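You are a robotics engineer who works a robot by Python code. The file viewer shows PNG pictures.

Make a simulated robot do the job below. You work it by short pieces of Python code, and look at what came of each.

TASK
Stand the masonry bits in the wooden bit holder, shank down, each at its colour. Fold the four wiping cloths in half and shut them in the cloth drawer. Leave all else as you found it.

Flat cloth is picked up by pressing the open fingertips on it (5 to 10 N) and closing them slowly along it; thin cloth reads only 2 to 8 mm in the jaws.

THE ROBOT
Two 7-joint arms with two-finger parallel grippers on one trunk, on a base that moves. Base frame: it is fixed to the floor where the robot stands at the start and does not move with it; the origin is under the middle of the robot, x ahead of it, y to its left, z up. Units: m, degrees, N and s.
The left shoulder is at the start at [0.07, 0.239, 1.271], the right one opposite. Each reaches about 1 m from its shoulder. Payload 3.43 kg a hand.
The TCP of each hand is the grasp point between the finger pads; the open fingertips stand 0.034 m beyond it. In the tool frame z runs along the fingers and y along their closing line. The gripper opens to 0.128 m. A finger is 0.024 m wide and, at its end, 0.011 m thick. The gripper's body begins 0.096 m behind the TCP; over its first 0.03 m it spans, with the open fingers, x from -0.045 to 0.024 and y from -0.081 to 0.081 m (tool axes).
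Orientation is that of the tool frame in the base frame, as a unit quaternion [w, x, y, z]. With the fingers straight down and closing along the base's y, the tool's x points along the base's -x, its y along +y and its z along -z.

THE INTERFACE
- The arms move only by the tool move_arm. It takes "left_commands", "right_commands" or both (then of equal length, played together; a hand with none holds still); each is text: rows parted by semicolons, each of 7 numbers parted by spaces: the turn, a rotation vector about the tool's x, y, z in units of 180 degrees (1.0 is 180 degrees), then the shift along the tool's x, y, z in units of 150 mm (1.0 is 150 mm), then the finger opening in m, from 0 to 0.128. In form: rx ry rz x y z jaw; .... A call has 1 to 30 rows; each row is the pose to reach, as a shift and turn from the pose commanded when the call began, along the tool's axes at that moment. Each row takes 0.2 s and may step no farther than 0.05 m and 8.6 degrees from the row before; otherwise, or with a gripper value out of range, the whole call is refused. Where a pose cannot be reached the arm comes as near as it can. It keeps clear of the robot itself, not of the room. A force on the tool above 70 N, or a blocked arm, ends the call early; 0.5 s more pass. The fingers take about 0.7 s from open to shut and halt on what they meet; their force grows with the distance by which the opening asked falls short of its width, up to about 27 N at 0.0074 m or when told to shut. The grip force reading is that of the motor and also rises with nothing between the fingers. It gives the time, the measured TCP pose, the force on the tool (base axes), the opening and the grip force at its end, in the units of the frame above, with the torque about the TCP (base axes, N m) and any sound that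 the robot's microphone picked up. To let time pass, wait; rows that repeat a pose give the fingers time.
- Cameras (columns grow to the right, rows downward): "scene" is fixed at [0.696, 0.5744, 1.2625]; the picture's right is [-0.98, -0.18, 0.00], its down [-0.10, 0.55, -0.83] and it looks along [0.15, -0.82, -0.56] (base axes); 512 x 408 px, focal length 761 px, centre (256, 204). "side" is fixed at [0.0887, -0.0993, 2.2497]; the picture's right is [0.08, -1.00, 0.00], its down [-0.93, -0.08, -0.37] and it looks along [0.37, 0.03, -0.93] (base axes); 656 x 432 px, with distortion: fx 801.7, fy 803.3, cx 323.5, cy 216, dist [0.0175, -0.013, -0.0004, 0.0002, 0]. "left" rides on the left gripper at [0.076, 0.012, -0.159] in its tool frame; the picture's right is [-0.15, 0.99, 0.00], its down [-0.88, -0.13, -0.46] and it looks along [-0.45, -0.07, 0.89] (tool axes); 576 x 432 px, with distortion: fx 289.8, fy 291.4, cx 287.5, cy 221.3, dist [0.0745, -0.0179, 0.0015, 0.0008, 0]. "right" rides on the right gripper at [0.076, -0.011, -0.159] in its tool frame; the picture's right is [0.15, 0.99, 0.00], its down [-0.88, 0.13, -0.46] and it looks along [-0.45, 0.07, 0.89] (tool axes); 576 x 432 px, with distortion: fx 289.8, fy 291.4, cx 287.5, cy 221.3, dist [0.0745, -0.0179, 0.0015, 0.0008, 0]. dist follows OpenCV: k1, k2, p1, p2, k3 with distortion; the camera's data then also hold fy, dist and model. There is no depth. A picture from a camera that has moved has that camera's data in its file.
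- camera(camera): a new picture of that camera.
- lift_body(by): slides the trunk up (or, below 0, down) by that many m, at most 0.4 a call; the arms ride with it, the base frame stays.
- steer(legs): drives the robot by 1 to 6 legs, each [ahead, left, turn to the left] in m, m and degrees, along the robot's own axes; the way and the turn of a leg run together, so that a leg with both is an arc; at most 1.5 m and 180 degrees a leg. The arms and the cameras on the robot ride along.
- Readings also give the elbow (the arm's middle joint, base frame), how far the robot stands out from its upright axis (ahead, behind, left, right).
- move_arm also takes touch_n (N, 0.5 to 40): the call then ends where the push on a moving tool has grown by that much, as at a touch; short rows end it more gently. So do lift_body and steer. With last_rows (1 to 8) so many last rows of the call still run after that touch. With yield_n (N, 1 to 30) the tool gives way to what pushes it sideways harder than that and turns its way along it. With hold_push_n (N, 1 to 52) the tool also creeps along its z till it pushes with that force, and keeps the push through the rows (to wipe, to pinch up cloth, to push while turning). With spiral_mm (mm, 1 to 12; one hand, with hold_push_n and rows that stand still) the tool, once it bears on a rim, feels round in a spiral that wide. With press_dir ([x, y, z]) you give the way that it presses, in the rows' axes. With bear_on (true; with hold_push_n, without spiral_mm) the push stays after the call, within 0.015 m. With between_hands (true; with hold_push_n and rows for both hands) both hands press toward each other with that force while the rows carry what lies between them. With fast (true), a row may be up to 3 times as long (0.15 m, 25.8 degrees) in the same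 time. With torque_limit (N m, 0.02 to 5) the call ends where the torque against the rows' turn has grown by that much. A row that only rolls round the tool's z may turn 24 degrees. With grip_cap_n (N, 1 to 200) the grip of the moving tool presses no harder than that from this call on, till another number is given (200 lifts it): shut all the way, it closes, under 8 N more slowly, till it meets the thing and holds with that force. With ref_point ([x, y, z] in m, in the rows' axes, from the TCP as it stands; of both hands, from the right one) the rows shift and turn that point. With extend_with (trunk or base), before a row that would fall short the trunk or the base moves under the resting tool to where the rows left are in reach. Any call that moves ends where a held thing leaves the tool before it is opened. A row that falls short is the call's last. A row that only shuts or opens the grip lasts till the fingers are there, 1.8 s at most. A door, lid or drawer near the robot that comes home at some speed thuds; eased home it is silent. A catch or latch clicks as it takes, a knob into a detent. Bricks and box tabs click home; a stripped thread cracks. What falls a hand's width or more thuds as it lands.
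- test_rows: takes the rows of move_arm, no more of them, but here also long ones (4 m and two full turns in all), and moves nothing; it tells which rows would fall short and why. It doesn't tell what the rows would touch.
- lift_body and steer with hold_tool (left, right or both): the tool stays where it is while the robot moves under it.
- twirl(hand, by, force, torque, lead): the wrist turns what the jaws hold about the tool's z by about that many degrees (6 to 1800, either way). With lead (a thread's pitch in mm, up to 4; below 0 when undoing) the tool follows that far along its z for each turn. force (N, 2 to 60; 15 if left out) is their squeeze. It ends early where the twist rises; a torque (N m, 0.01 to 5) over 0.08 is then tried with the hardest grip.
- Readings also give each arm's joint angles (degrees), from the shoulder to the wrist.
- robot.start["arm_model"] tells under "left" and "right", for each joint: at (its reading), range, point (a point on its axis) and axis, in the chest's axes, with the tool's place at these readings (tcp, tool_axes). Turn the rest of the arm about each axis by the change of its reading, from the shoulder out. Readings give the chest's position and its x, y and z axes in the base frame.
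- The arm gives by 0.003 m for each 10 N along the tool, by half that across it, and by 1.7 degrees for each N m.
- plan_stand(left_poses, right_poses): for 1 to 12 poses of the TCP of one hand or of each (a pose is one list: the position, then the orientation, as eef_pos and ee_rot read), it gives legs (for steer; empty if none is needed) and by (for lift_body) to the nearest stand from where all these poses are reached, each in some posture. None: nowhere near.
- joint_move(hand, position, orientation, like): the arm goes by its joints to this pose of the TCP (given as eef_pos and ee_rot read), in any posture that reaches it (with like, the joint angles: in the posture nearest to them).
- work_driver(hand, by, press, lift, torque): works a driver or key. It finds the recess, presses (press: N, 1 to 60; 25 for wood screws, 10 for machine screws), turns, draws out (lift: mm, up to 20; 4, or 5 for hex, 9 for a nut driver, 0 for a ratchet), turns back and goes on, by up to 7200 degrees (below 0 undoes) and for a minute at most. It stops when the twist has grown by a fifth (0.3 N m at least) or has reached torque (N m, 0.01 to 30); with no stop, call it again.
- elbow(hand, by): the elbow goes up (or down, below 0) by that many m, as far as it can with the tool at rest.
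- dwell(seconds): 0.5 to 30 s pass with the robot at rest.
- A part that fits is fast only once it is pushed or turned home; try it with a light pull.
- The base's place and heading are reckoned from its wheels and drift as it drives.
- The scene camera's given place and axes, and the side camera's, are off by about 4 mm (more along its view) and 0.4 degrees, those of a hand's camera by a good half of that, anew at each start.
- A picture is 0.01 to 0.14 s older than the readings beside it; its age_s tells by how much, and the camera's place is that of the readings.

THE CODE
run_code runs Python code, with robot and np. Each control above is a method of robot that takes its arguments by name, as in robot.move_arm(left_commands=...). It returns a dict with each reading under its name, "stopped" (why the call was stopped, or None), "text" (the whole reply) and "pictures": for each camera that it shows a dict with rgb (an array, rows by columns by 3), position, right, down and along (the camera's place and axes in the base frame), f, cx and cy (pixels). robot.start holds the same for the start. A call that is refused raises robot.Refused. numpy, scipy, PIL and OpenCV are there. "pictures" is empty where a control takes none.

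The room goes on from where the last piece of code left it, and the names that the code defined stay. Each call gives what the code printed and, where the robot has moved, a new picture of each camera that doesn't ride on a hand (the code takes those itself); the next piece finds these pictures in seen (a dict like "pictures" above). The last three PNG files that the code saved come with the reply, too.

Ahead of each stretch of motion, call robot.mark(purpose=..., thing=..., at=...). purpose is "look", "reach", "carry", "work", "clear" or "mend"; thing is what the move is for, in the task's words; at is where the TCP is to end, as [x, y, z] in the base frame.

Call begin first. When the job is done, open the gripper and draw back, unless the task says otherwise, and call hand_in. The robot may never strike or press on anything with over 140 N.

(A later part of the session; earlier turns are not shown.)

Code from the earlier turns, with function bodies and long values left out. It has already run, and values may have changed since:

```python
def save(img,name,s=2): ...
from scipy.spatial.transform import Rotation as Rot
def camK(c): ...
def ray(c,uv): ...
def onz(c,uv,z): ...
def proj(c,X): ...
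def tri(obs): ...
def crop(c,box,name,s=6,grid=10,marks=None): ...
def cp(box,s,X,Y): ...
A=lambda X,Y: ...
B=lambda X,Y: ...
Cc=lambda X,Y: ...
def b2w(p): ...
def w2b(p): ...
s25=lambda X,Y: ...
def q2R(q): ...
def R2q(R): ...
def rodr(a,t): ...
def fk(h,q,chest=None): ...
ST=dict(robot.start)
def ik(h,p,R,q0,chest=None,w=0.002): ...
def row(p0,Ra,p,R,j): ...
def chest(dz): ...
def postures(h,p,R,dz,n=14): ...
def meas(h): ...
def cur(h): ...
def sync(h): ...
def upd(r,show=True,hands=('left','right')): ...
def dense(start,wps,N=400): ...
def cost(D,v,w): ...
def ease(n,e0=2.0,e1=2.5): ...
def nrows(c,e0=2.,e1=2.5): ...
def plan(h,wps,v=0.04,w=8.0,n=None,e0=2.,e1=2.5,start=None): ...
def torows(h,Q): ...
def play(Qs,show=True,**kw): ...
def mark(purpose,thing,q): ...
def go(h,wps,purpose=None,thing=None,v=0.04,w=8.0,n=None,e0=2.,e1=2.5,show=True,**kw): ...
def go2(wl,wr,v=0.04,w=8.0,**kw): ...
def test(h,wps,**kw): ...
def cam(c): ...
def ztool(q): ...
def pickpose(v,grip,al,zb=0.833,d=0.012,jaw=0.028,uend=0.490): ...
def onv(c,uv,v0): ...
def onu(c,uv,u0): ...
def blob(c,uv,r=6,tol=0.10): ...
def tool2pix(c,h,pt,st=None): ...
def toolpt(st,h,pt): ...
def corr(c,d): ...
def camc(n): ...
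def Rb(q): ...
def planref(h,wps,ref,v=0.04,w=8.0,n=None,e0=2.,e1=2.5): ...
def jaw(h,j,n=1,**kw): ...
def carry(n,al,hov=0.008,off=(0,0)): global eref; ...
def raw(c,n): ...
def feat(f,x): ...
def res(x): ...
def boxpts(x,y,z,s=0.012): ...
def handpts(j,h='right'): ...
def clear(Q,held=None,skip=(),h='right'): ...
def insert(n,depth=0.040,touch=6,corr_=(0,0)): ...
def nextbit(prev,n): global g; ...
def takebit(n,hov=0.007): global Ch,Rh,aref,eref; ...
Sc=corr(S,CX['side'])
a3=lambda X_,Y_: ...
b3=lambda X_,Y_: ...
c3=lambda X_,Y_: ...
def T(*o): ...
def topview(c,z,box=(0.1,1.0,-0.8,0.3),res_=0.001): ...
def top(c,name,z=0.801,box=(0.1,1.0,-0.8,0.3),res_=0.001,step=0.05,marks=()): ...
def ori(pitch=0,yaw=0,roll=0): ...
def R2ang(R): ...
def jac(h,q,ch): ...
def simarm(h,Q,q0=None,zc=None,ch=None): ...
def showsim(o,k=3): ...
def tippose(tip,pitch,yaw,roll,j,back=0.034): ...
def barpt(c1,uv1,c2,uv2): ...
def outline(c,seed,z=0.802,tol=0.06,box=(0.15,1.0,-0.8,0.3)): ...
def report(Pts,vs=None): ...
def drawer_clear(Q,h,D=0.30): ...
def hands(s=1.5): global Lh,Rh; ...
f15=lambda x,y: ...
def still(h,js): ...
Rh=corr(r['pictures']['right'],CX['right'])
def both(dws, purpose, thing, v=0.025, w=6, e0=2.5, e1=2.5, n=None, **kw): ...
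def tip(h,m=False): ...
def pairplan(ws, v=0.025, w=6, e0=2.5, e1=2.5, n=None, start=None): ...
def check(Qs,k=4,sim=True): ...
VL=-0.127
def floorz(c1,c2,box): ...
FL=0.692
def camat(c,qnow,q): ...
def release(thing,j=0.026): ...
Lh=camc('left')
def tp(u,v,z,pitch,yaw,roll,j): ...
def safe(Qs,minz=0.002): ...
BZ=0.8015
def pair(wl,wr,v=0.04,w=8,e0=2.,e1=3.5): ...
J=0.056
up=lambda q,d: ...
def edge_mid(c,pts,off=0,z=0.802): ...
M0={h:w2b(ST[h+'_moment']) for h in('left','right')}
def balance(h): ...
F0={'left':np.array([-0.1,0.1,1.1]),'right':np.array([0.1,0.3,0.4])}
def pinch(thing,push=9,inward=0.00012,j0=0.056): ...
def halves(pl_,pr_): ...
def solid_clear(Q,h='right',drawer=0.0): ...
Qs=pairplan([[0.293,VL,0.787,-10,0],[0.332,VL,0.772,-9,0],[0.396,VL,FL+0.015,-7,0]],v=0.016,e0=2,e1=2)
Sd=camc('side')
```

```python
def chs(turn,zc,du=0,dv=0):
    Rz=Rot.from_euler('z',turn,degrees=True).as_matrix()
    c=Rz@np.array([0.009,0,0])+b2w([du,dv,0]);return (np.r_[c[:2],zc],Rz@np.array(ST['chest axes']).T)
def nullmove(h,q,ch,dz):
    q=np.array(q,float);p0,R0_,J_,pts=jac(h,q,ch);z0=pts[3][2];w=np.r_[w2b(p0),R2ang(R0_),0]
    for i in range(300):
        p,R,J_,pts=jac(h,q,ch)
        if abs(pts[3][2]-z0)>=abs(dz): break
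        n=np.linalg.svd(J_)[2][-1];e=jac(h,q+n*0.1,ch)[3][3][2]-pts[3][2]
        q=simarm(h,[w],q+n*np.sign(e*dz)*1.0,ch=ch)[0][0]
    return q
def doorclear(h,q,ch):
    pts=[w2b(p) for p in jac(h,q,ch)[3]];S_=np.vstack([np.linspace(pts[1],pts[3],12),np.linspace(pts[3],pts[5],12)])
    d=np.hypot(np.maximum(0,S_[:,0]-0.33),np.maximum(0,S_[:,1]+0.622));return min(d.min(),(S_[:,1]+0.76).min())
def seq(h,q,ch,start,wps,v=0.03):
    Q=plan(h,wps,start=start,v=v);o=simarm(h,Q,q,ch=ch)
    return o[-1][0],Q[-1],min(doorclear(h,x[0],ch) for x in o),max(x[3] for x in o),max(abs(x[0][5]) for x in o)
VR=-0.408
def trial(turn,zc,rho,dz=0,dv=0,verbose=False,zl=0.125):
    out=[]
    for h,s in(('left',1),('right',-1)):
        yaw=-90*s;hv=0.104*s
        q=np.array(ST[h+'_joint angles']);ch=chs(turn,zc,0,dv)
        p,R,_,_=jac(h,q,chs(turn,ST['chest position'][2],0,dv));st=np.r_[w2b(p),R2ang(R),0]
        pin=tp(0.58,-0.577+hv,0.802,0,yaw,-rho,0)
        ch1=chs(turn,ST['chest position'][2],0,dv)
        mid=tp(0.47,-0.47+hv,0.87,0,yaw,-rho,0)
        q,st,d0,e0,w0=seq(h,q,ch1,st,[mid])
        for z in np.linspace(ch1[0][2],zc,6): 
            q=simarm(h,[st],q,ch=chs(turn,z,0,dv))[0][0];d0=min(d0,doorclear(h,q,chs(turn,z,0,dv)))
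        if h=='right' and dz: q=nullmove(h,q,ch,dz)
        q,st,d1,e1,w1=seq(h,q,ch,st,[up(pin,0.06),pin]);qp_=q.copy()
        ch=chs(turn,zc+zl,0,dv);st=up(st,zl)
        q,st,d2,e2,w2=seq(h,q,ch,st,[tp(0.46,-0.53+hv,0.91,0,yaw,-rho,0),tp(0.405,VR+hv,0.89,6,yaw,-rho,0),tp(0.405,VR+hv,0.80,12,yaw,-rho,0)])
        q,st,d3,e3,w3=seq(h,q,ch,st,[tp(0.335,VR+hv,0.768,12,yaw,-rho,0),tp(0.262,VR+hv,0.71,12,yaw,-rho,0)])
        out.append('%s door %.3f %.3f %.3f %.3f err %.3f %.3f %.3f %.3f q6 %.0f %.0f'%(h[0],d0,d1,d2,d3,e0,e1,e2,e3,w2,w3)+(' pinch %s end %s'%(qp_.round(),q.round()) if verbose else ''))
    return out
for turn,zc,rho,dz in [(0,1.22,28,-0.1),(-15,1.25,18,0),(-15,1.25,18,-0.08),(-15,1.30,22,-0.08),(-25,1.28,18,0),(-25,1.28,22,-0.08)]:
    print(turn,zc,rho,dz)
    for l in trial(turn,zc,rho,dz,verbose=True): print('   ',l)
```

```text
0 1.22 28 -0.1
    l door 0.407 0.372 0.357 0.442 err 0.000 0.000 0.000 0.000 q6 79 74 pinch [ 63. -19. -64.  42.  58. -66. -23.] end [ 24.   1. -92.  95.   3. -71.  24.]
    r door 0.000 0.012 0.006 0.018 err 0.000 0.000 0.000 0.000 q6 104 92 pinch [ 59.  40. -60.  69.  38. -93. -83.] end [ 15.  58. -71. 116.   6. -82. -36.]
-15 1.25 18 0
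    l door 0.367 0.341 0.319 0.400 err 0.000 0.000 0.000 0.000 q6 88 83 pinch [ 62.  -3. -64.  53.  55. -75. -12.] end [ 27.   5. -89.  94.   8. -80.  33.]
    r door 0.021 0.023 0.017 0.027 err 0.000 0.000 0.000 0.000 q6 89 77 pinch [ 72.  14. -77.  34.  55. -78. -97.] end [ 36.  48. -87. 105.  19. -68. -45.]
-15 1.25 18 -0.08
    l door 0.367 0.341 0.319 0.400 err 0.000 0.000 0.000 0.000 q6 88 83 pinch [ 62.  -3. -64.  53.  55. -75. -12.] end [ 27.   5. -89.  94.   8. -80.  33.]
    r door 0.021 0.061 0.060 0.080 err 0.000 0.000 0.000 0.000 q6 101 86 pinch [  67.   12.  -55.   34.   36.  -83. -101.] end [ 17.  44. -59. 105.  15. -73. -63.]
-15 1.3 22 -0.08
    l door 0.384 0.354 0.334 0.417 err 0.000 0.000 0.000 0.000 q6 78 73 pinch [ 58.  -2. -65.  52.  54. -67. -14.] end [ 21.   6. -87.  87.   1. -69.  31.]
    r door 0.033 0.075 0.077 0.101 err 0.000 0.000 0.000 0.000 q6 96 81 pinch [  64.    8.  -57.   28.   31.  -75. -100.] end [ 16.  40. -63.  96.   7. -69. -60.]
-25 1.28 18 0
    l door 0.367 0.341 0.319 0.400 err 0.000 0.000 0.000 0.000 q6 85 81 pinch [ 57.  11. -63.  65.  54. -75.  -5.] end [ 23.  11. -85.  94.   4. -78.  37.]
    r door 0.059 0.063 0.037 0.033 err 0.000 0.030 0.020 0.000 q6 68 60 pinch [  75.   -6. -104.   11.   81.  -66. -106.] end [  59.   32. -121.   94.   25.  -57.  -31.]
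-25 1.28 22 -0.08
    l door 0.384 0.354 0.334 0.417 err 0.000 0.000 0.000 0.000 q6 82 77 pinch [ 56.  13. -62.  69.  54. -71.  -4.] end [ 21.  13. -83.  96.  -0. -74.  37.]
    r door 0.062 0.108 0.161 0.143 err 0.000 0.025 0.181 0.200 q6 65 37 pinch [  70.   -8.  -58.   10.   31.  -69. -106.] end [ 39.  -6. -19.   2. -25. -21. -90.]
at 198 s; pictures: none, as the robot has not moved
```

```python
def trial(turn,zc,rho,dz=0,du=0,dv=0,verbose=False,zl=0.125,rho2=None,hands_=('left','right')):
    out=[];rho2=rho2 or rho
    for h,s in(('left',1),('right',-1)):
        if h not in hands_: continue
        yaw=-90*s;hv=0.104*s;z0=ST['chest position'][2]
        q=np.array(ST[h+'_joint angles']);ch=chs(turn,zc,du,dv);ch1=chs(turn,z0,du,dv)
        if h=='right' and dz: q=nullmove(h,q,ch1,dz)
        p,R,_,_=jac(h,q,ch1);st=np.r_[w2b(p),R2ang(R),0];q00=q.copy()
        pin=tp(0.58,-0.577+hv,0.802,0,yaw,-rho,0)
        mid=tp(0.53,-0.53+hv,0.86+(z0-zc),0,yaw,-rho,0)
        q,st,d0,e0,w0=seq(h,q,ch1,st,[mid])
        st=up(st,zc-z0)
        q,st,d1,e1,w1=seq(h,q,ch,st,[up(pin,0.04),pin]);qp_=q.copy()
        ch=chs(turn,zc+zl,du,dv);st=up(st,zl)
        q,st,d2,e2,w2=seq(h,q,ch,st,[tp(0.46,-0.53+hv,0.91,0,yaw,-rho,0),tp(0.405,VR+hv,0.89,6,yaw,-rho2,0),tp(0.405,VR+hv,0.80,12,yaw,-rho2,0)])
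        q,st,d3,e3,w3=seq(h,q,ch,st,[tp(0.335,VR+hv,0.768,12,yaw,-rho2,0),tp(0.262,VR+hv,0.71,12,yaw,-rho2,0)])
        out.append('%s door %.3f %.3f %.3f %.3f err %.3f %.3f %.3f %.3f q6 %.0f %.0f %.0f'%(h[0],d0,d1,d2,d3,e0,e1,e2,e3,w0,w2,w3)+(' q0 %s pinch %s end %s'%(q00.round(),qp_.round(),q.round()) if verbose else ''))
    return out
for turn,zc,rho,dz in [(-10,1.32,24,-0.1),(-10,1.32,24,-0.14),(-15,1.30,20,-0.1),(-15,1.30,20,-0.14),(-15,1.32,23,-0.12),(-12,1.28,20,-0.14),(-12,1.25,16,-0.15)]:
    print(turn,zc,rho,dz)
    for l in trial(turn,zc,rho,dz,verbose=True): print('   ',l)
```

```text
-10 1.32 24 -0.1
    l door 0.365 0.360 0.342 0.425 err 0.000 0.000 0.000 0.000 q6 93 74 67 q0 [ 39.  27. -82. 116.  42. -93.   8.] pinch [ 57. -10. -65.  41.  55. -61. -22.] end [ 19.   3. -87.  81.  -1. -62.  27.]
    r door 0.092 0.093 0.086 0.116 err 0.000 0.000 0.000 0.000 q6 109 97 81 q0 [  17.   20.  -44.  111.   27. -108.  -54.] pinch [ 57.  16. -49.  39.  24. -79. -97.] end [  7.  39. -54.  95.   2. -68. -60.]
-10 1.32 24 -0.14
    l door 0.365 0.360 0.342 0.425 err 0.000 0.000 0.000 0.000 q6 93 74 67 q0 [ 39.  27. -82. 116.  42. -93.   8.] pinch [ 57. -10. -65.  41.  55. -61. -22.] end [ 19.   3. -87.  81.  -1. -62.  27.]
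    r door 0.114 0.111 0.107 0.169 err 0.000 0.000 0.000 0.000 q6 115 100 82 q0 [   6.    4.  -24.  111.    7. -115.  -79.] pinch [  55.   13.  -36.   39.   12.  -81. -101.] end [ -2.  32. -37.  95.  -2. -68. -73.]
-15 1.3 20 -0.1
    l door 0.351 0.347 0.327 0.408 err 0.000 0.000 0.000 0.000 q6 93 80 75 q0 [ 39.  27. -82. 116.  42. -93.   8.] pinch [ 58.  -4. -65.  50.  54. -68. -15.] end [ 22.   5. -87.  86.   3. -71.  31.]
    r door 0.092 0.092 0.086 0.121 err 0.000 0.000 0.000 0.000 q6 109 98 82 q0 [  17.   20.  -44.  111.   27. -108.  -54.] pinch [  64.    7.  -50.   24.   27.  -75. -104.] end [ 11.  38. -53.  96.   8. -69. -67.]
-15 1.3 20 -0.14
    l door 0.351 0.347 0.327 0.408 err 0.000 0.000 0.000 0.000 q6 93 80 75 q0 [ 39.  27. -82. 116.  42. -93.   8.] pinch [ 58.  -4. -65.  50.  54. -68. -15.] end [ 22.   5. -87.  86.   3. -71.  31.]
    r door 0.108 0.107 0.100 0.173 err 0.000 0.000 0.000 0.000 q6 115 102 84 q0 [   6.    4.  -24.  111.    7. -115.  -79.] pinch [  63.    5.  -37.   24.   16.  -76. -107.] end [  2.  31. -38.  96.   4. -70. -80.]
-15 1.32 23 -0.12
    l door 0.362 0.357 0.338 0.421 err 0.000 0.000 0.000 0.000 q6 93 75 69 q0 [ 39.  27. -82. 116.  42. -93.   8.] pinch [ 56.  -3. -65.  50.  54. -64. -16.] end [ 19.   5. -85.  83.  -2. -64.  30.]
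    r door 0.112 0.111 0.106 0.160 err 0.000 0.000 0.000 0.000 q6 112 98 81 q0 [  12.   14.  -36.  111.   20. -112.  -63.] pinch [  63.    4.  -43.   21.   17.  -71. -104.] end [  6.  33. -46.  92.   1. -68. -72.]
-12 1.28 20 -0.14
    l door 0.351 0.347 0.327 0.408 err 0.000 0.000 0.000 0.000 q6 93 82 77 q0 [ 39.  27. -82. 116.  42. -93.   8.] pinch [ 60.  -8. -65.  47.  55. -69. -16.] end [ 24.   4. -89.  88.   4. -73.  30.]
    r door 0.097 0.095 0.089 0.145 err 0.000 0.000 0.000 0.000 q6 115 104 87 q0 [   6.    4.  -24.  111.    7. -115.  -79.] pinch [  59.   13.  -39.   39.   20.  -84. -104.] end [  1.  36. -39. 101.   6. -72. -75.]
-12 1.25 16 -0.15
    l door 0.336 0.334 0.311 0.391 err 0.000 0.000 0.000 0.000 q6 94 89 84 q0 [ 39.  27. -82. 116.  42. -93.   8.] pinch [ 64. -10. -65.  45.  56. -75. -15.] end [ 29.   2. -92.  92.  10. -81.  31.]
    r door 0.082 0.080 0.073 0.125 err 0.000 0.000 0.000 0.000 q6 115 107 89 q0 [   6.    4.  -24.  111.    7. -115.  -79.] pinch [  62.   15.  -40.   40.   26.  -88. -105.] end [  2.  39. -37. 106.  14. -75. -76.]
at 198 s; pictures: none, as the robot has not moved
```

```python
RHO=21
mark('reach','teal wiping cloth',tp(0.575,-0.68,0.802,0,90,-RHO,0))
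upd(robot.elbow(hand='right',by=-0.12))
r=upd(robot.steer(legs=[[0,0,-14]]));sync('left');sync('right')
print(ST['robot x, y, heading'],ST['chest position'],ST['chest axes'])
hands()
```

```text
t 199.4 stopped None chest z 1.4323 []
  left [  0.3909  -0.0268   0.8863  -0.3424 -90.2689  -0.1186   0.0225] F [ 0.2 -0.3  0.9] grip 0.1 elb [0.416 0.311 1.129] q [39.2, 27.2, -82.3, 115.5, 42.6, -93.0, 8.1]
  right [ 0.3905 -0.2261  0.8861 -0.2306 89.8912  0.1116  0.0221] F [ 0.4  0.4 -0.1] grip 0.0 elb [ 0.096 -0.367  1.029] q [12.4, 15.0, -36.5, 111.3, 20.9, -111.4, -62.0]
t 200.8 stopped None chest z 1.4323 []
  left [   0.3733   -0.1198    0.8862   -0.2556 -104.1637   -0.018     0.0225] F [ 0.8 -0.5  0.6] grip 0.0 elb [0.479 0.202 1.129] q [39.3, 27.2, -82.3, 115.5, 42.6, -93.1, 8.1]
  right [ 0.3249 -0.3129  0.8854 -0.2556 75.9984 -0.0184  0.0221] F [0.4 0.3 0.2] grip 0.0 elb [ 0.005 -0.38   1.029] q [12.4, 15.0, -36.7, 111.3, 20.7, -111.3, -61.9]
[0.0031, -0.0001, -14.0] [0.0043, -0.0, 1.4323] [[0.9706, -0.2406, -0.0029], [0.2405, 0.9706, -0.0007], [0.003, 0.0, 1.0]]
at 201 s; pictures: scene, side, hands.png
```

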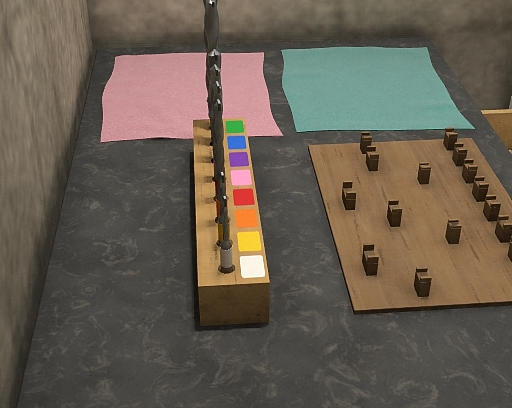

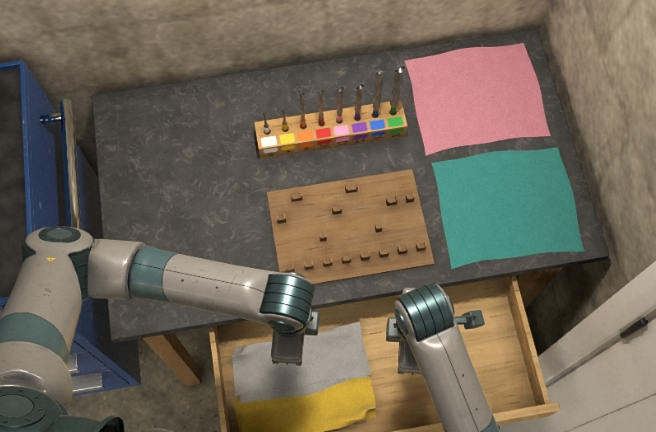

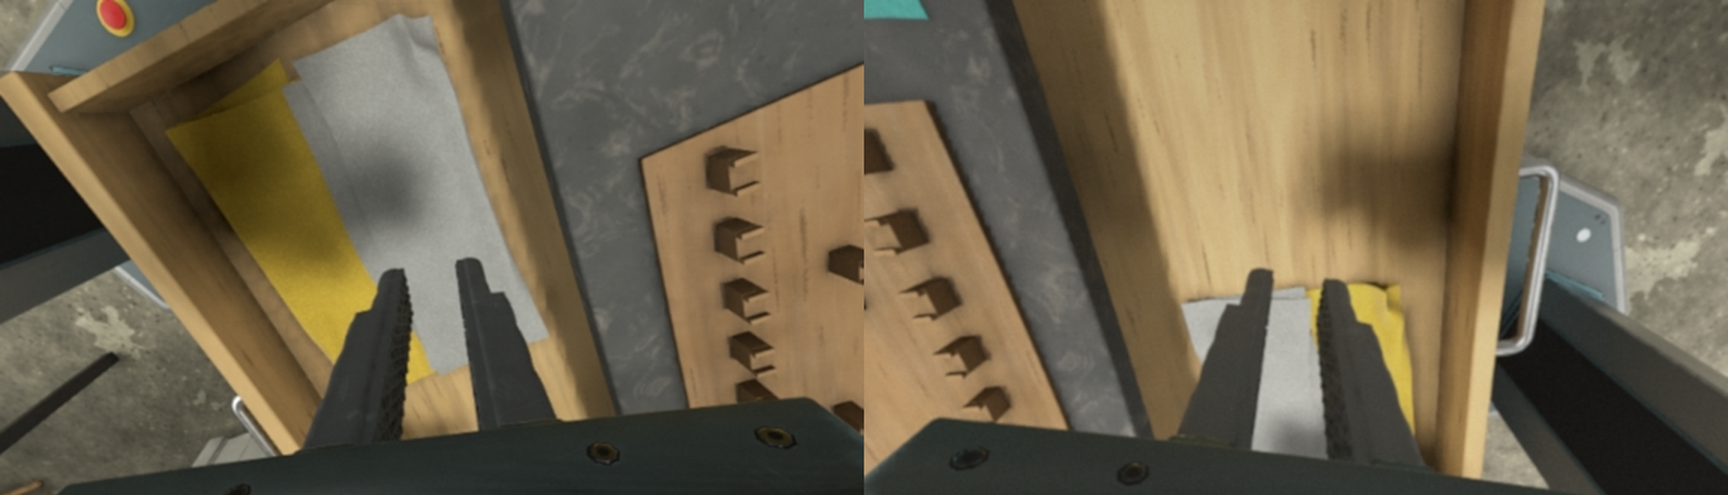

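```python
print('rack NL',w2b(onz(Lh,f15(641,159),0.807)),w2b(onz(Sc,A(222,1194),0.807)),'NR',w2b(onz(Rh,f15(927-864,100),0.807)),w2b(onz(Sc,A(1136,1043),0.807)))
def check(Qs,k=4,sim=False,zc=None):
    ok=True
    for h,Q in Qs.items():
        o=simarm(h,Q,zc=zc);c0=np.array(ST['chest position'])+np.array(ST['chest axes'][0])*0.003
        ch=(np.r_[c0[:2],zc or c0[2]],np.array(ST['chest axes']).T)
        c={**solid_clear(Q,h),**drawer_clear(Q,h)};dc=min(doorclear(h,x[0],ch) for x in o)
        print(h,len(Q),{n:x for n,x in c.items() if x[0]<0.03},'bits',clear(Q,h=h)[:2],'door %.3f'%dc,'elbow z %.3f'%min(e[2] for _,e,_,_ in o),'err %.3f'%max(x[3] for x in o),o[-1][0].round())
        ok&=dc>0.078
        if sim: showsim(o,k)
    n=len(next(iter(Qs.values())));idx=np.unique(np.linspace(0,n-1,min(n,30)).astype(int))
    t=robot.test_rows(**{h+'_commands':torows(h,np.array(Q)[idx]) for h,Q in Qs.items()})['text'];print(t);return ok and 'every row' in t
def ctp(u,v,z,pitch,yaw,roll,j):
    # pose whose lowest fingertip edge is at (u,v,z)
    q=tp(u,v,z,pitch,yaw,roll,j);x=Rb(q)[:,0];x=x if x[2]<0 else -x
    if abs(x[2])>0.02: q[:3]-=0.011*x
    return q
DZ=0.13
hl=ctp(0.55,-0.445,0.84+DZ,0,-92,-RHO,J);hr=ctp(0.54,-0.652,0.84+DZ,0,88,-RHO,J)
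Qs=pair([tp(0.44,-0.27,0.93,0,-98,-12,0.04),hl],[tp(0.41,-0.47,0.93,0,82,-12,0.04),hr],v=0.035,e1=2.5)
print(check(Qs,sim=True))
```

```text
rack NL [ 0.4871 -0.1122  0.807 ] [ 0.4849 -0.1163  0.807 ] NR [ 0.4879 -0.4087  0.807 ] [ 0.4853 -0.4083  0.807 ]
left 14 {} bits (np.float64(0.1711), 'green') door 0.343 elbow z 1.130 err 0.000 [ 58.   0. -66.  65.  53. -74.  -8.]
   0 [ 40.  26. -82. 115.  43. -93.   8.] elb [0.483 0.195 1.13 ] wr [ 0.379 -0.127  1.128] err 0.000
   4 [ 46.  20. -75. 105.  47. -89.   6.] elb [0.499 0.133 1.149] wr [ 0.43  -0.198  1.173] err 0.000
   8 [ 51.  11. -70.  89.  50. -83.   1.] elb [0.503 0.06  1.176] wr [ 0.488 -0.277  1.205] err 0.000
   12 [ 58.   1. -66.  66.  53. -75.  -7.] elb [ 0.492 -0.02   1.214] wr [ 0.546 -0.353  1.225] err 0.000
   13 [ 58.   0. -66.  65.  53. -74.  -8.] elb [ 0.49  -0.026  1.217] wr [ 0.55  -0.359  1.226] err 0.000
right 14 {} bits (np.float64(0.2462), 'green') door 0.094 elbow z 1.033 err 0.000 [ 54.  17. -41.  58.  21. -94. -97.]
   0 [  14.   15.  -36.  110.   21. -112.  -63.] elb [ 0.014 -0.387  1.033] wr [ 0.332 -0.32   1.127] err 0.000
   4 [  27.   19.  -36.  102.   23. -113.  -72.] elb [ 0.076 -0.447  1.076] wr [ 0.396 -0.396  1.172] err 0.000
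   8 [  40.   20.  -38.   85.   23. -107.  -83.] elb [ 0.136 -0.491  1.136] wr [ 0.467 -0.48   1.205] err 0.000
   12 [ 53.  18. -41.  60.  21. -95. -96.] elb [ 0.202 -0.505  1.204] wr [ 0.535 -0.56   1.225] err 0.000
   13 [ 54.  17. -41.  58.  21. -94. -97.] elb [ 0.207 -0.504  1.209] wr [ 0.54  -0.566  1.226] err 0.000
every row is in reach
True
at 201 s; pictures: scene, side
```

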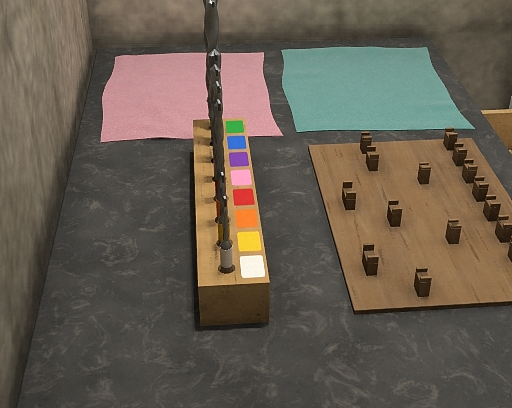

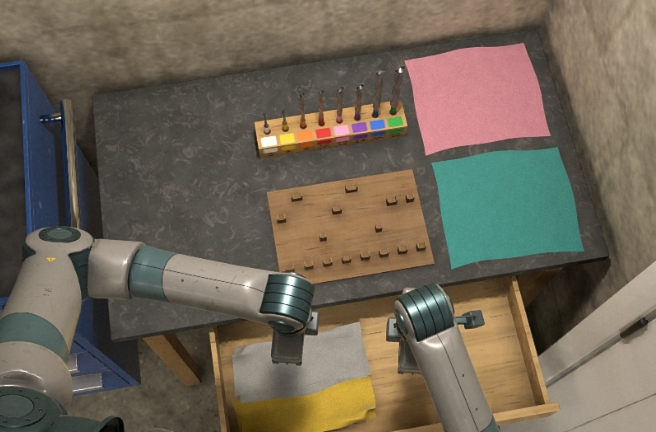

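```python
hl=ctp(0.586,-0.474,0.828+DZ,0,-90,-RHO,J);hr=ctp(0.578,-0.676,0.828+DZ,0,90,-RHO,J)
Qs=pair([tp(0.44,-0.27,0.92,0,-98,-12,0.04),hl],[tp(0.42,-0.46,0.92,0,82,-14,0.04),hr],v=0.035,e1=2.5)
assert check(Qs);safe(Qs)
mark('reach','teal wiping cloth',up(hr,-DZ));play(Qs)
assert ST['stopped'] is None and w2b(ST['right_elbow'])[1]>-0.535
upd(robot.lift_body(by=-DZ));sync('left');sync('right');hands()
print(tip('left'),tip('right'),ST['left_moment'],ST['right_moment'])
```

```text
left 15 {} bits (np.float64(0.1358), 'green') door 0.347 elbow z 1.130 err 0.000 [ 61.  -6. -64.  46.  56. -69. -16.]
right 15 {} bits (np.float64(0.2268), 'green') door 0.107 elbow z 1.033 err 0.000 [  62.   11.  -42.   35.   21.  -82. -104.]
every row is in reach
t 205.0 stopped None chest z 1.4326 []
  left [  0.5857  -0.4729   0.994    0.0863 -90.1298 -20.8745   0.0546] F [0.9 0.4 1. ] grip 0.0 elb [ 0.473 -0.065  1.237] q [60.5, -5.6, -63.0, 48.9, 54.1, -69.9, -15.5]
  right [  0.5774  -0.6748   0.994   -0.0756  89.9923 -21.0248   0.0552] F [0.4 0.9 1.4] grip 0.2 elb [ 0.252 -0.484  1.249] q [61.0, 11.8, -42.8, 38.3, 21.2, -84.1, -102.6]
t 207.2 stopped None chest z 1.3027 []
  left [  0.5858  -0.4719   0.8649   0.0863 -90.1298 -20.8745   0.0546] F [1.8 0.3 1.4] grip 0.1 elb [ 0.475 -0.063  1.11 ] q [61.0, -5.3, -64.1, 49.0, 55.1, -69.5, -15.1]
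  right [  0.5766  -0.6743   0.865   -0.0756  89.9923 -21.0248   0.0552] F [0.3 0.7 0.7] grip 0.1 elb [ 0.252 -0.483  1.118] q [60.9, 11.7, -42.2, 38.5, 20.7, -84.3, -102.8]
[ 0.5858 -0.484   0.8331] [ 0.5766 -0.6865  0.8333] [-0.03, 0.26, -0.13] [-0.04, -0.01, 0.03]
at 207 s; pictures: scene, side, hands.png
```

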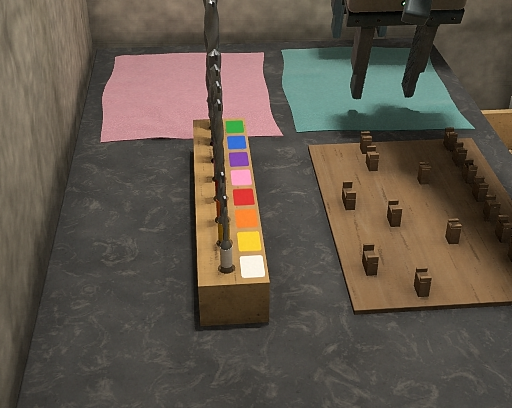

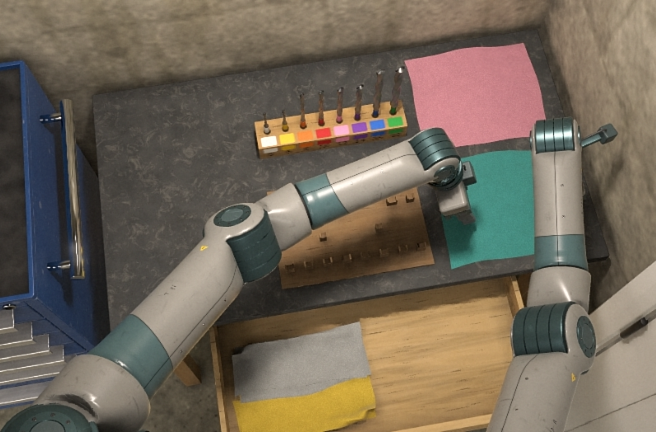

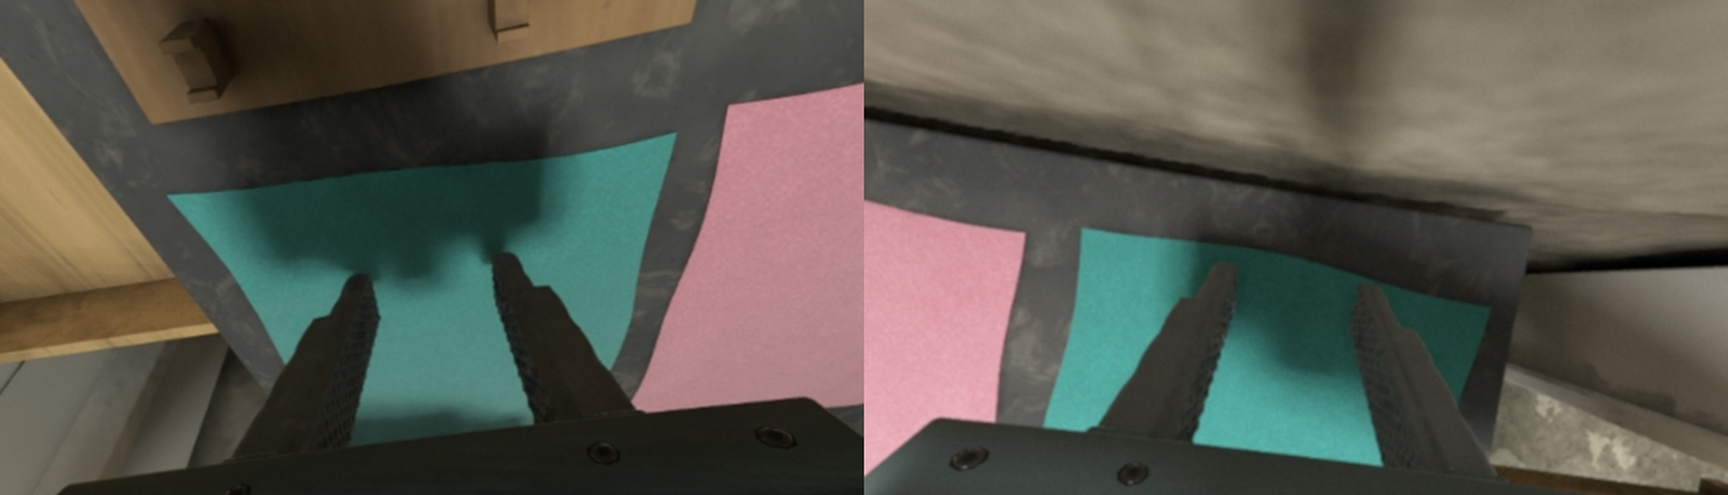

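```python
ml,dl=edge_mid(Lh,[(167,195),(677,133)]);mr,dr=edge_mid(Rh,[(1490,309),(1082,228)],864)
def press(ml,mr,bias,thing,inl=0.029,inr=0.035,rho=RHO,via=None):
    global M0,F0
    d=(mr-ml)/np.linalg.norm(mr-ml);a=ml+d*inl;b=mr-d*inr
    gl=ctp(a[0]+bias,a[1],BZ+0.005,0,-90,-rho,J);gr=ctp(b[0]+bias,b[1],BZ+0.005,0,90,-rho,J)
    Qs=pair((via[0] if via else [])+[up(gl,0.02),gl],(via[1] if via else [])+[up(gr,0.02),gr],v=0.02 if not via else 0.03,e1=2.5)
    assert check(Qs);safe({h:Q[1:] for h,Q in Qs.items()})
    mark('reach',thing,gr);play(Qs,show=False);sync('left');sync('right')
    M0={h:w2b(ST[h+'_moment']) for h in('left','right')};F0={h:w2b(ST[h+'_ft_force']) for h in M0}
    print(meas('left')-gl,meas('right')-gr)
    mark('work',thing,gr);play({'left':[up(gl,-0.003)]*6,'right':[up(gr,-0.003)]*6},hold_push_n=9)
    print([balance(h) for h in('left','right')])
press(ml,mr,0.004,'teal wiping cloth');hands()
```

```text
[array([ 0.474 , -0.4349,  0.802 ]), array([ 0.6965, -0.445 ,  0.802 ])] len 0.2227 ang -2.6
[array([ 0.4655, -0.6947,  0.802 ]), array([ 0.6901, -0.7063,  0.802 ])] len 0.2248 ang -2.9
left 4 {'bench': (0.005, 3.1)} bits (np.float64(0.1159), 'green') door 0.350 elbow z 1.101 err 0.000 [ 60.  -6. -64.  46.  55. -67. -17.]
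right 4 {'bench': (0.005, 3.1)} bits (np.float64(0.2027), 'green') door 0.112 elbow z 1.117 err 0.000 [  61.    9.  -43.   32.   20.  -80. -103.]
every row is in reach
[-0.0001 -0.0006 -0.0006  0.0863 -0.1298  0.1255 -0.0014] [ 0.0009 -0.0002 -0.001   0.2237 -0.1555 -0.053  -0.0008]
t 210.0 stopped None chest z 1.3028 []
  left [  0.5882  -0.468    0.8371   0.0292 -89.6079 -21.4351   0.0544] F [1.2 3.3 7.6] grip 0.0 elb [ 0.466 -0.066  1.1  ] q [59.4, -6.2, -63.8, 44.8, 54.9, -66.2, -17.7]
  right [  0.5829  -0.6648   0.8376  -0.1445  90.005  -20.9356   0.055 ] F [-1.5  0.5  8.7] grip 0.0 elb [ 0.268 -0.464  1.122] q [61.8, 8.2, -42.6, 29.6, 20.0, -78.3, -103.3]
[(0.0201, array([-0.4,  3. ,  6.3])), (-0.0041, array([-2. , -0.3,  6.8]))]
at 210 s; pictures: scene, side, hands.png
```

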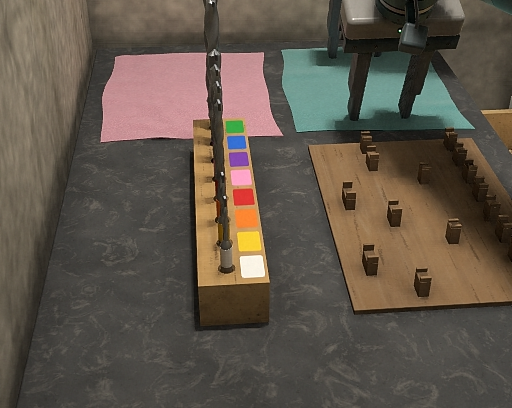

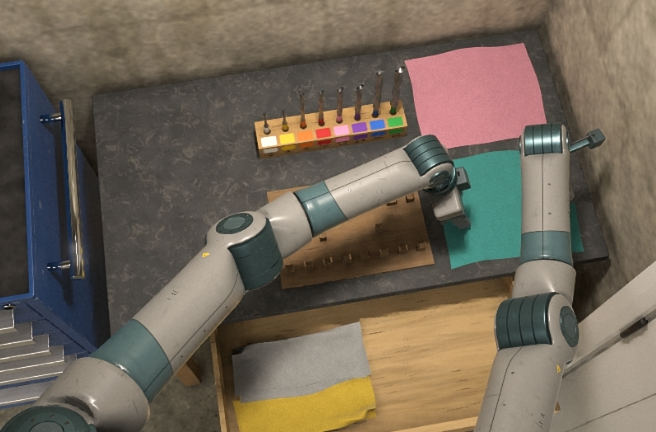

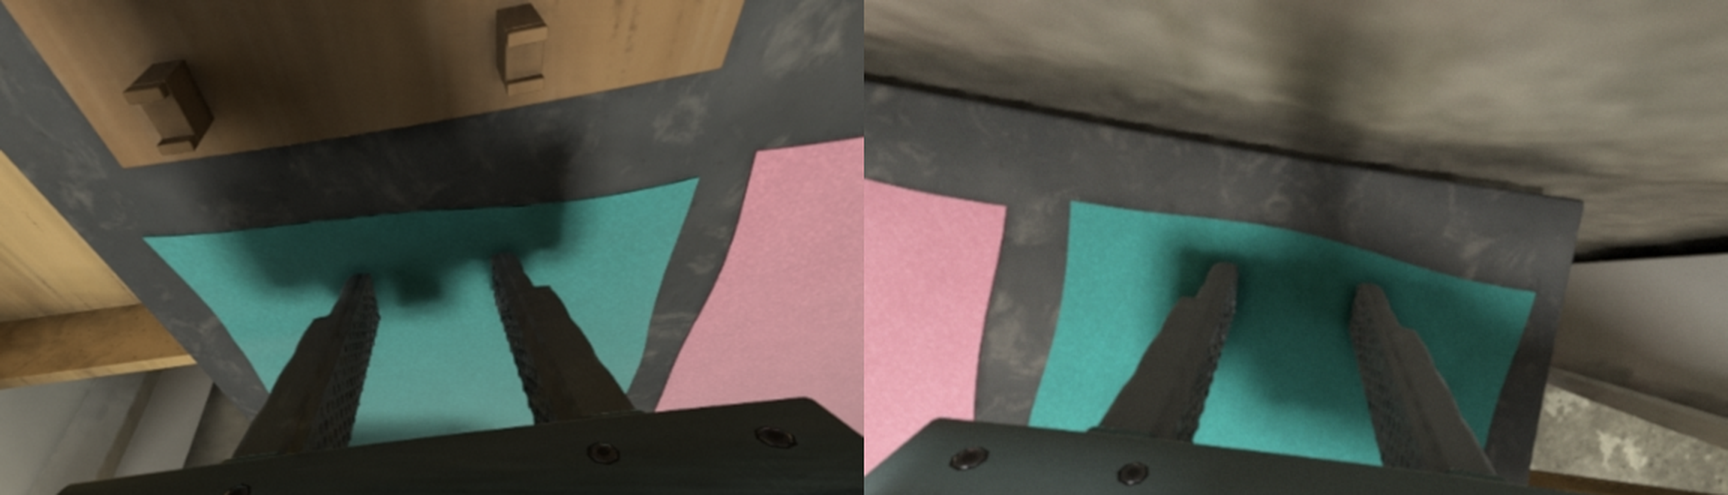

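```python
def pinch(thing,push=10,dp=(0,0),j0=0.056):
    js=[j0,j0]+list(np.arange(j0-0.007,0.0125,-0.007))+[0.0,0.0];Q={}
    for h,d in zip(('left','right'),dp):
        q=cur(h);q[3]+=d;Q[h]=[np.r_[q[:6],j] for j in js]
    mark('work',thing,Q['right'][-1]);play(Q,hold_push_n=push);hands()
pinch('teal wiping cloth',dp=(0.2,0))
```

```text
t 217.1 stopped None chest z 1.3027 []
  left [  0.59    -0.4696   0.8371   0.3712 -89.9078 -21.5854   0.0053] F [ 3.5  1.6 10.8] grip 5.0 elb [ 0.466 -0.067  1.101] q [59.4, -6.3, -63.7, 44.4, 54.6, -65.7, -18.1]
  right [  0.5839  -0.6656   0.8379   0.2269  90.3553 -21.1389   0.0073] F [0.2 0.8 9.8] grip 9.1 elb [ 0.267 -0.465  1.12 ] q [61.5, 8.5, -42.6, 30.4, 19.8, -78.2, -103.4]
at 217 s; pictures: scene, side, hands.png
```

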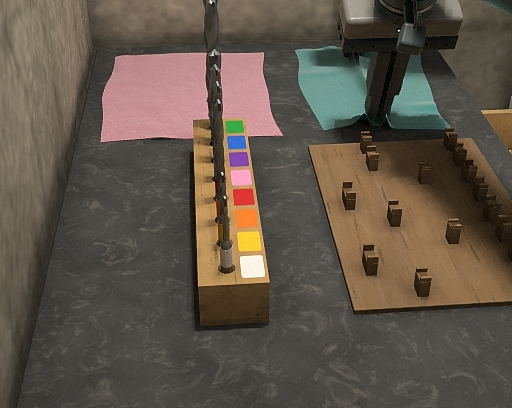

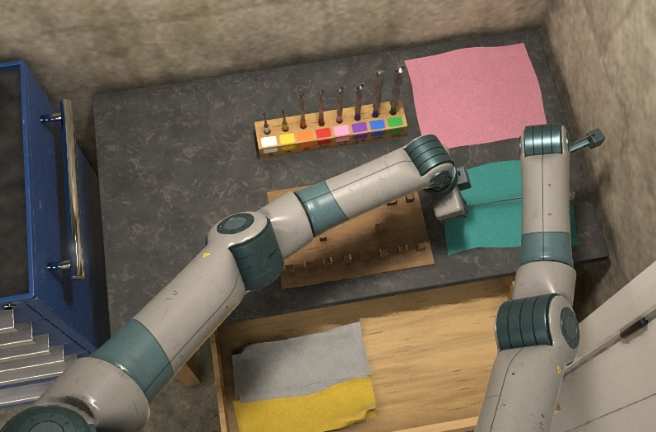

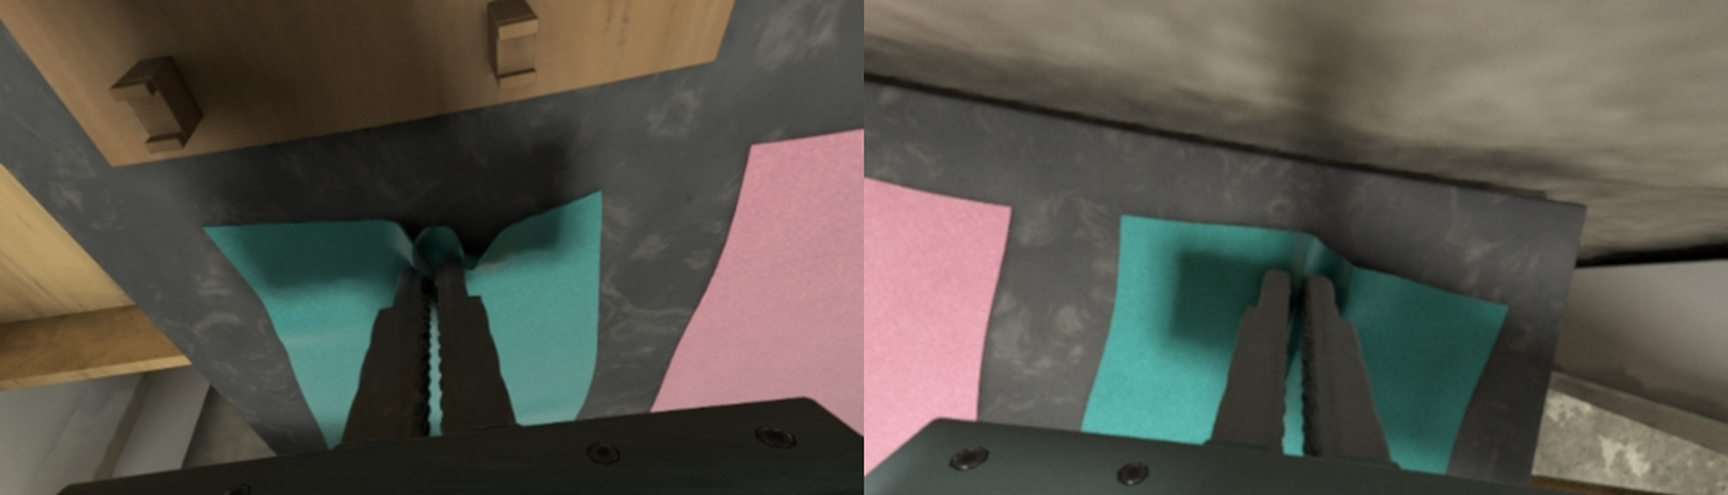

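```python
halves([(204,228),(602,190)],[(1509,307),(1121,215)])
mark('work','teal wiping cloth',up(cur('right'),0.13))
play({h:[up(cur(h),0.004),up(cur(h),0.008)] for h in('left','right')})
upd(robot.lift_body(by=0.125));sync('left');sync('right');hands()
```

```text
left near 0.088 far 0.072 v out 0.047 0.036
right near 0.106 far 0.086 v out -0.011 -0.026
t 218.3 stopped None chest z 1.3026 []
  left [  0.5891  -0.4702   0.8391   0.0714 -89.8717 -21.3572   0.0046] F [ 1.3 -0.   0.8] grip 3.9 elb [ 0.468 -0.065  1.101] q [59.5, -6.0, -63.7, 45.5, 54.6, -66.5, -17.5]
  right [  0.5829  -0.6662   0.8408   0.0029  90.3046 -20.8592   0.0021] F [-0.6  1.1  0.7] grip 26.5 elb [ 0.262 -0.469  1.117] q [61.0, 9.3, -42.4, 32.9, 20.0, -79.9, -103.1]
t 220.5 stopped None chest z 1.4278 []
  left [  0.5891  -0.4705   0.9633   0.0883 -89.7825 -21.37     0.0044] F [ 1.2 -0.4  0.9] grip 3.0 elb [ 0.467 -0.065  1.225] q [59.4, -6.0, -63.7, 45.5, 54.7, -66.5, -17.4]
  right [  0.5828  -0.6663   0.9652   0.161   90.2755 -20.8792   0.0021] F [0.5 1.1 1.1] grip 27.5 elb [ 0.261 -0.47   1.241] q [60.8, 9.5, -42.5, 33.5, 20.0, -80.1, -102.9]
at 221 s; pictures: scene, side, hands.png
```

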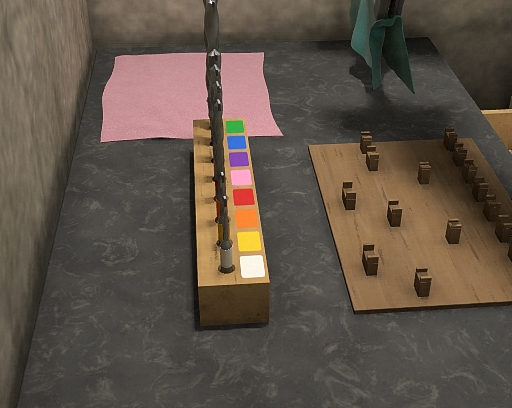

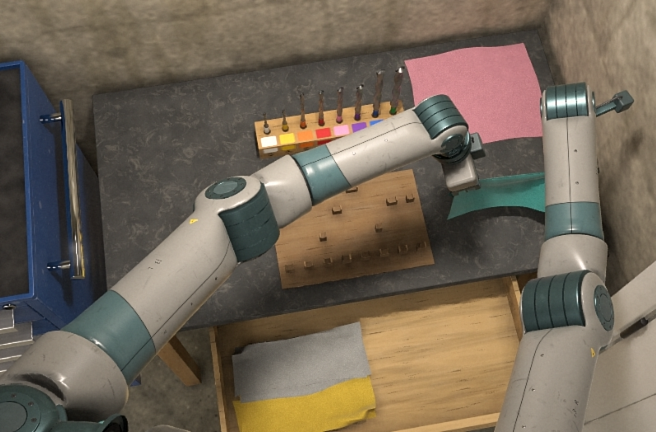

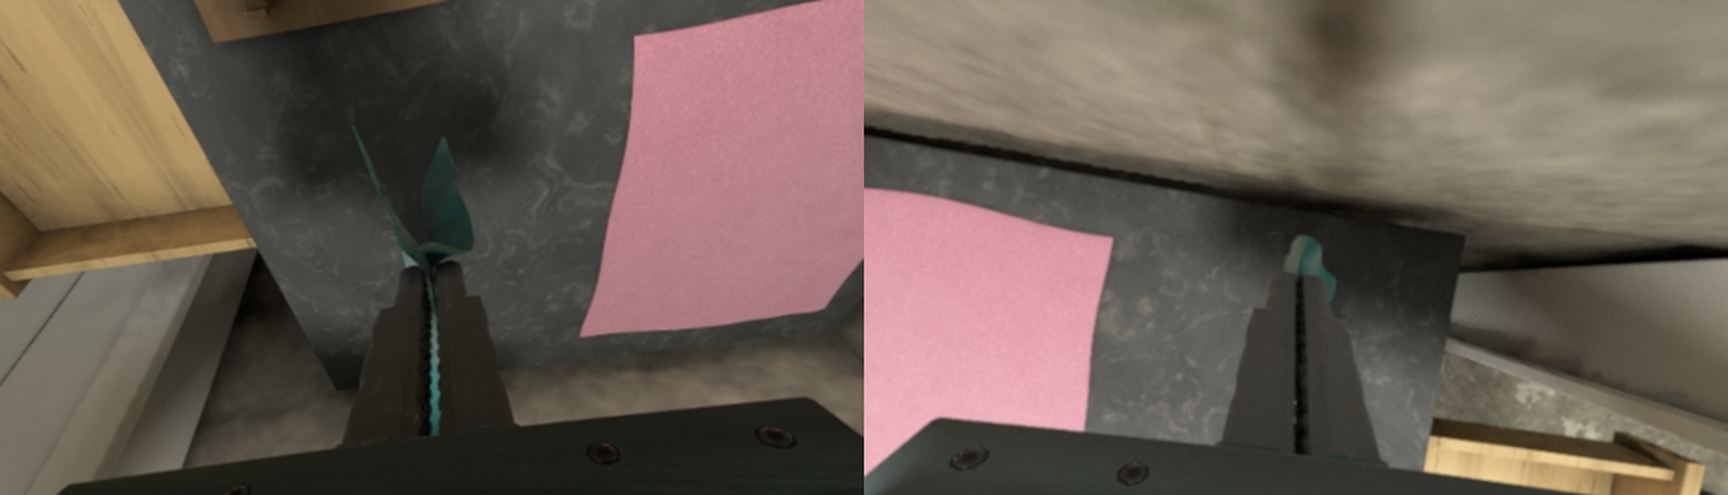

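```python
Cn=camc('scene');crop(Cn,(320,0,450,120),'a.png',7);Sd=camc('side');crop(Sd,(420,140,600,260),'b.png',6)
print('near corner',T((Cn,(413,94)),(Lh,f15(353,125)),(Sd,(447,220))),'far corner',T((Cn,(376,89)),(Lh,f15(444,138))),tip('left'),tip('right'))
```

```text
near corner (array([ 0.5546, -0.4413,  0.85  ]), [0.0026, 0.0036, 0.0031]) far corner (array([ 0.6013, -0.4477,  0.8581]), [0.0011, 0.0011]) [ 0.5891 -0.4829  0.9316] [ 0.5829 -0.6784  0.9334]
at 222 s; pictures: a.png, b.png
```

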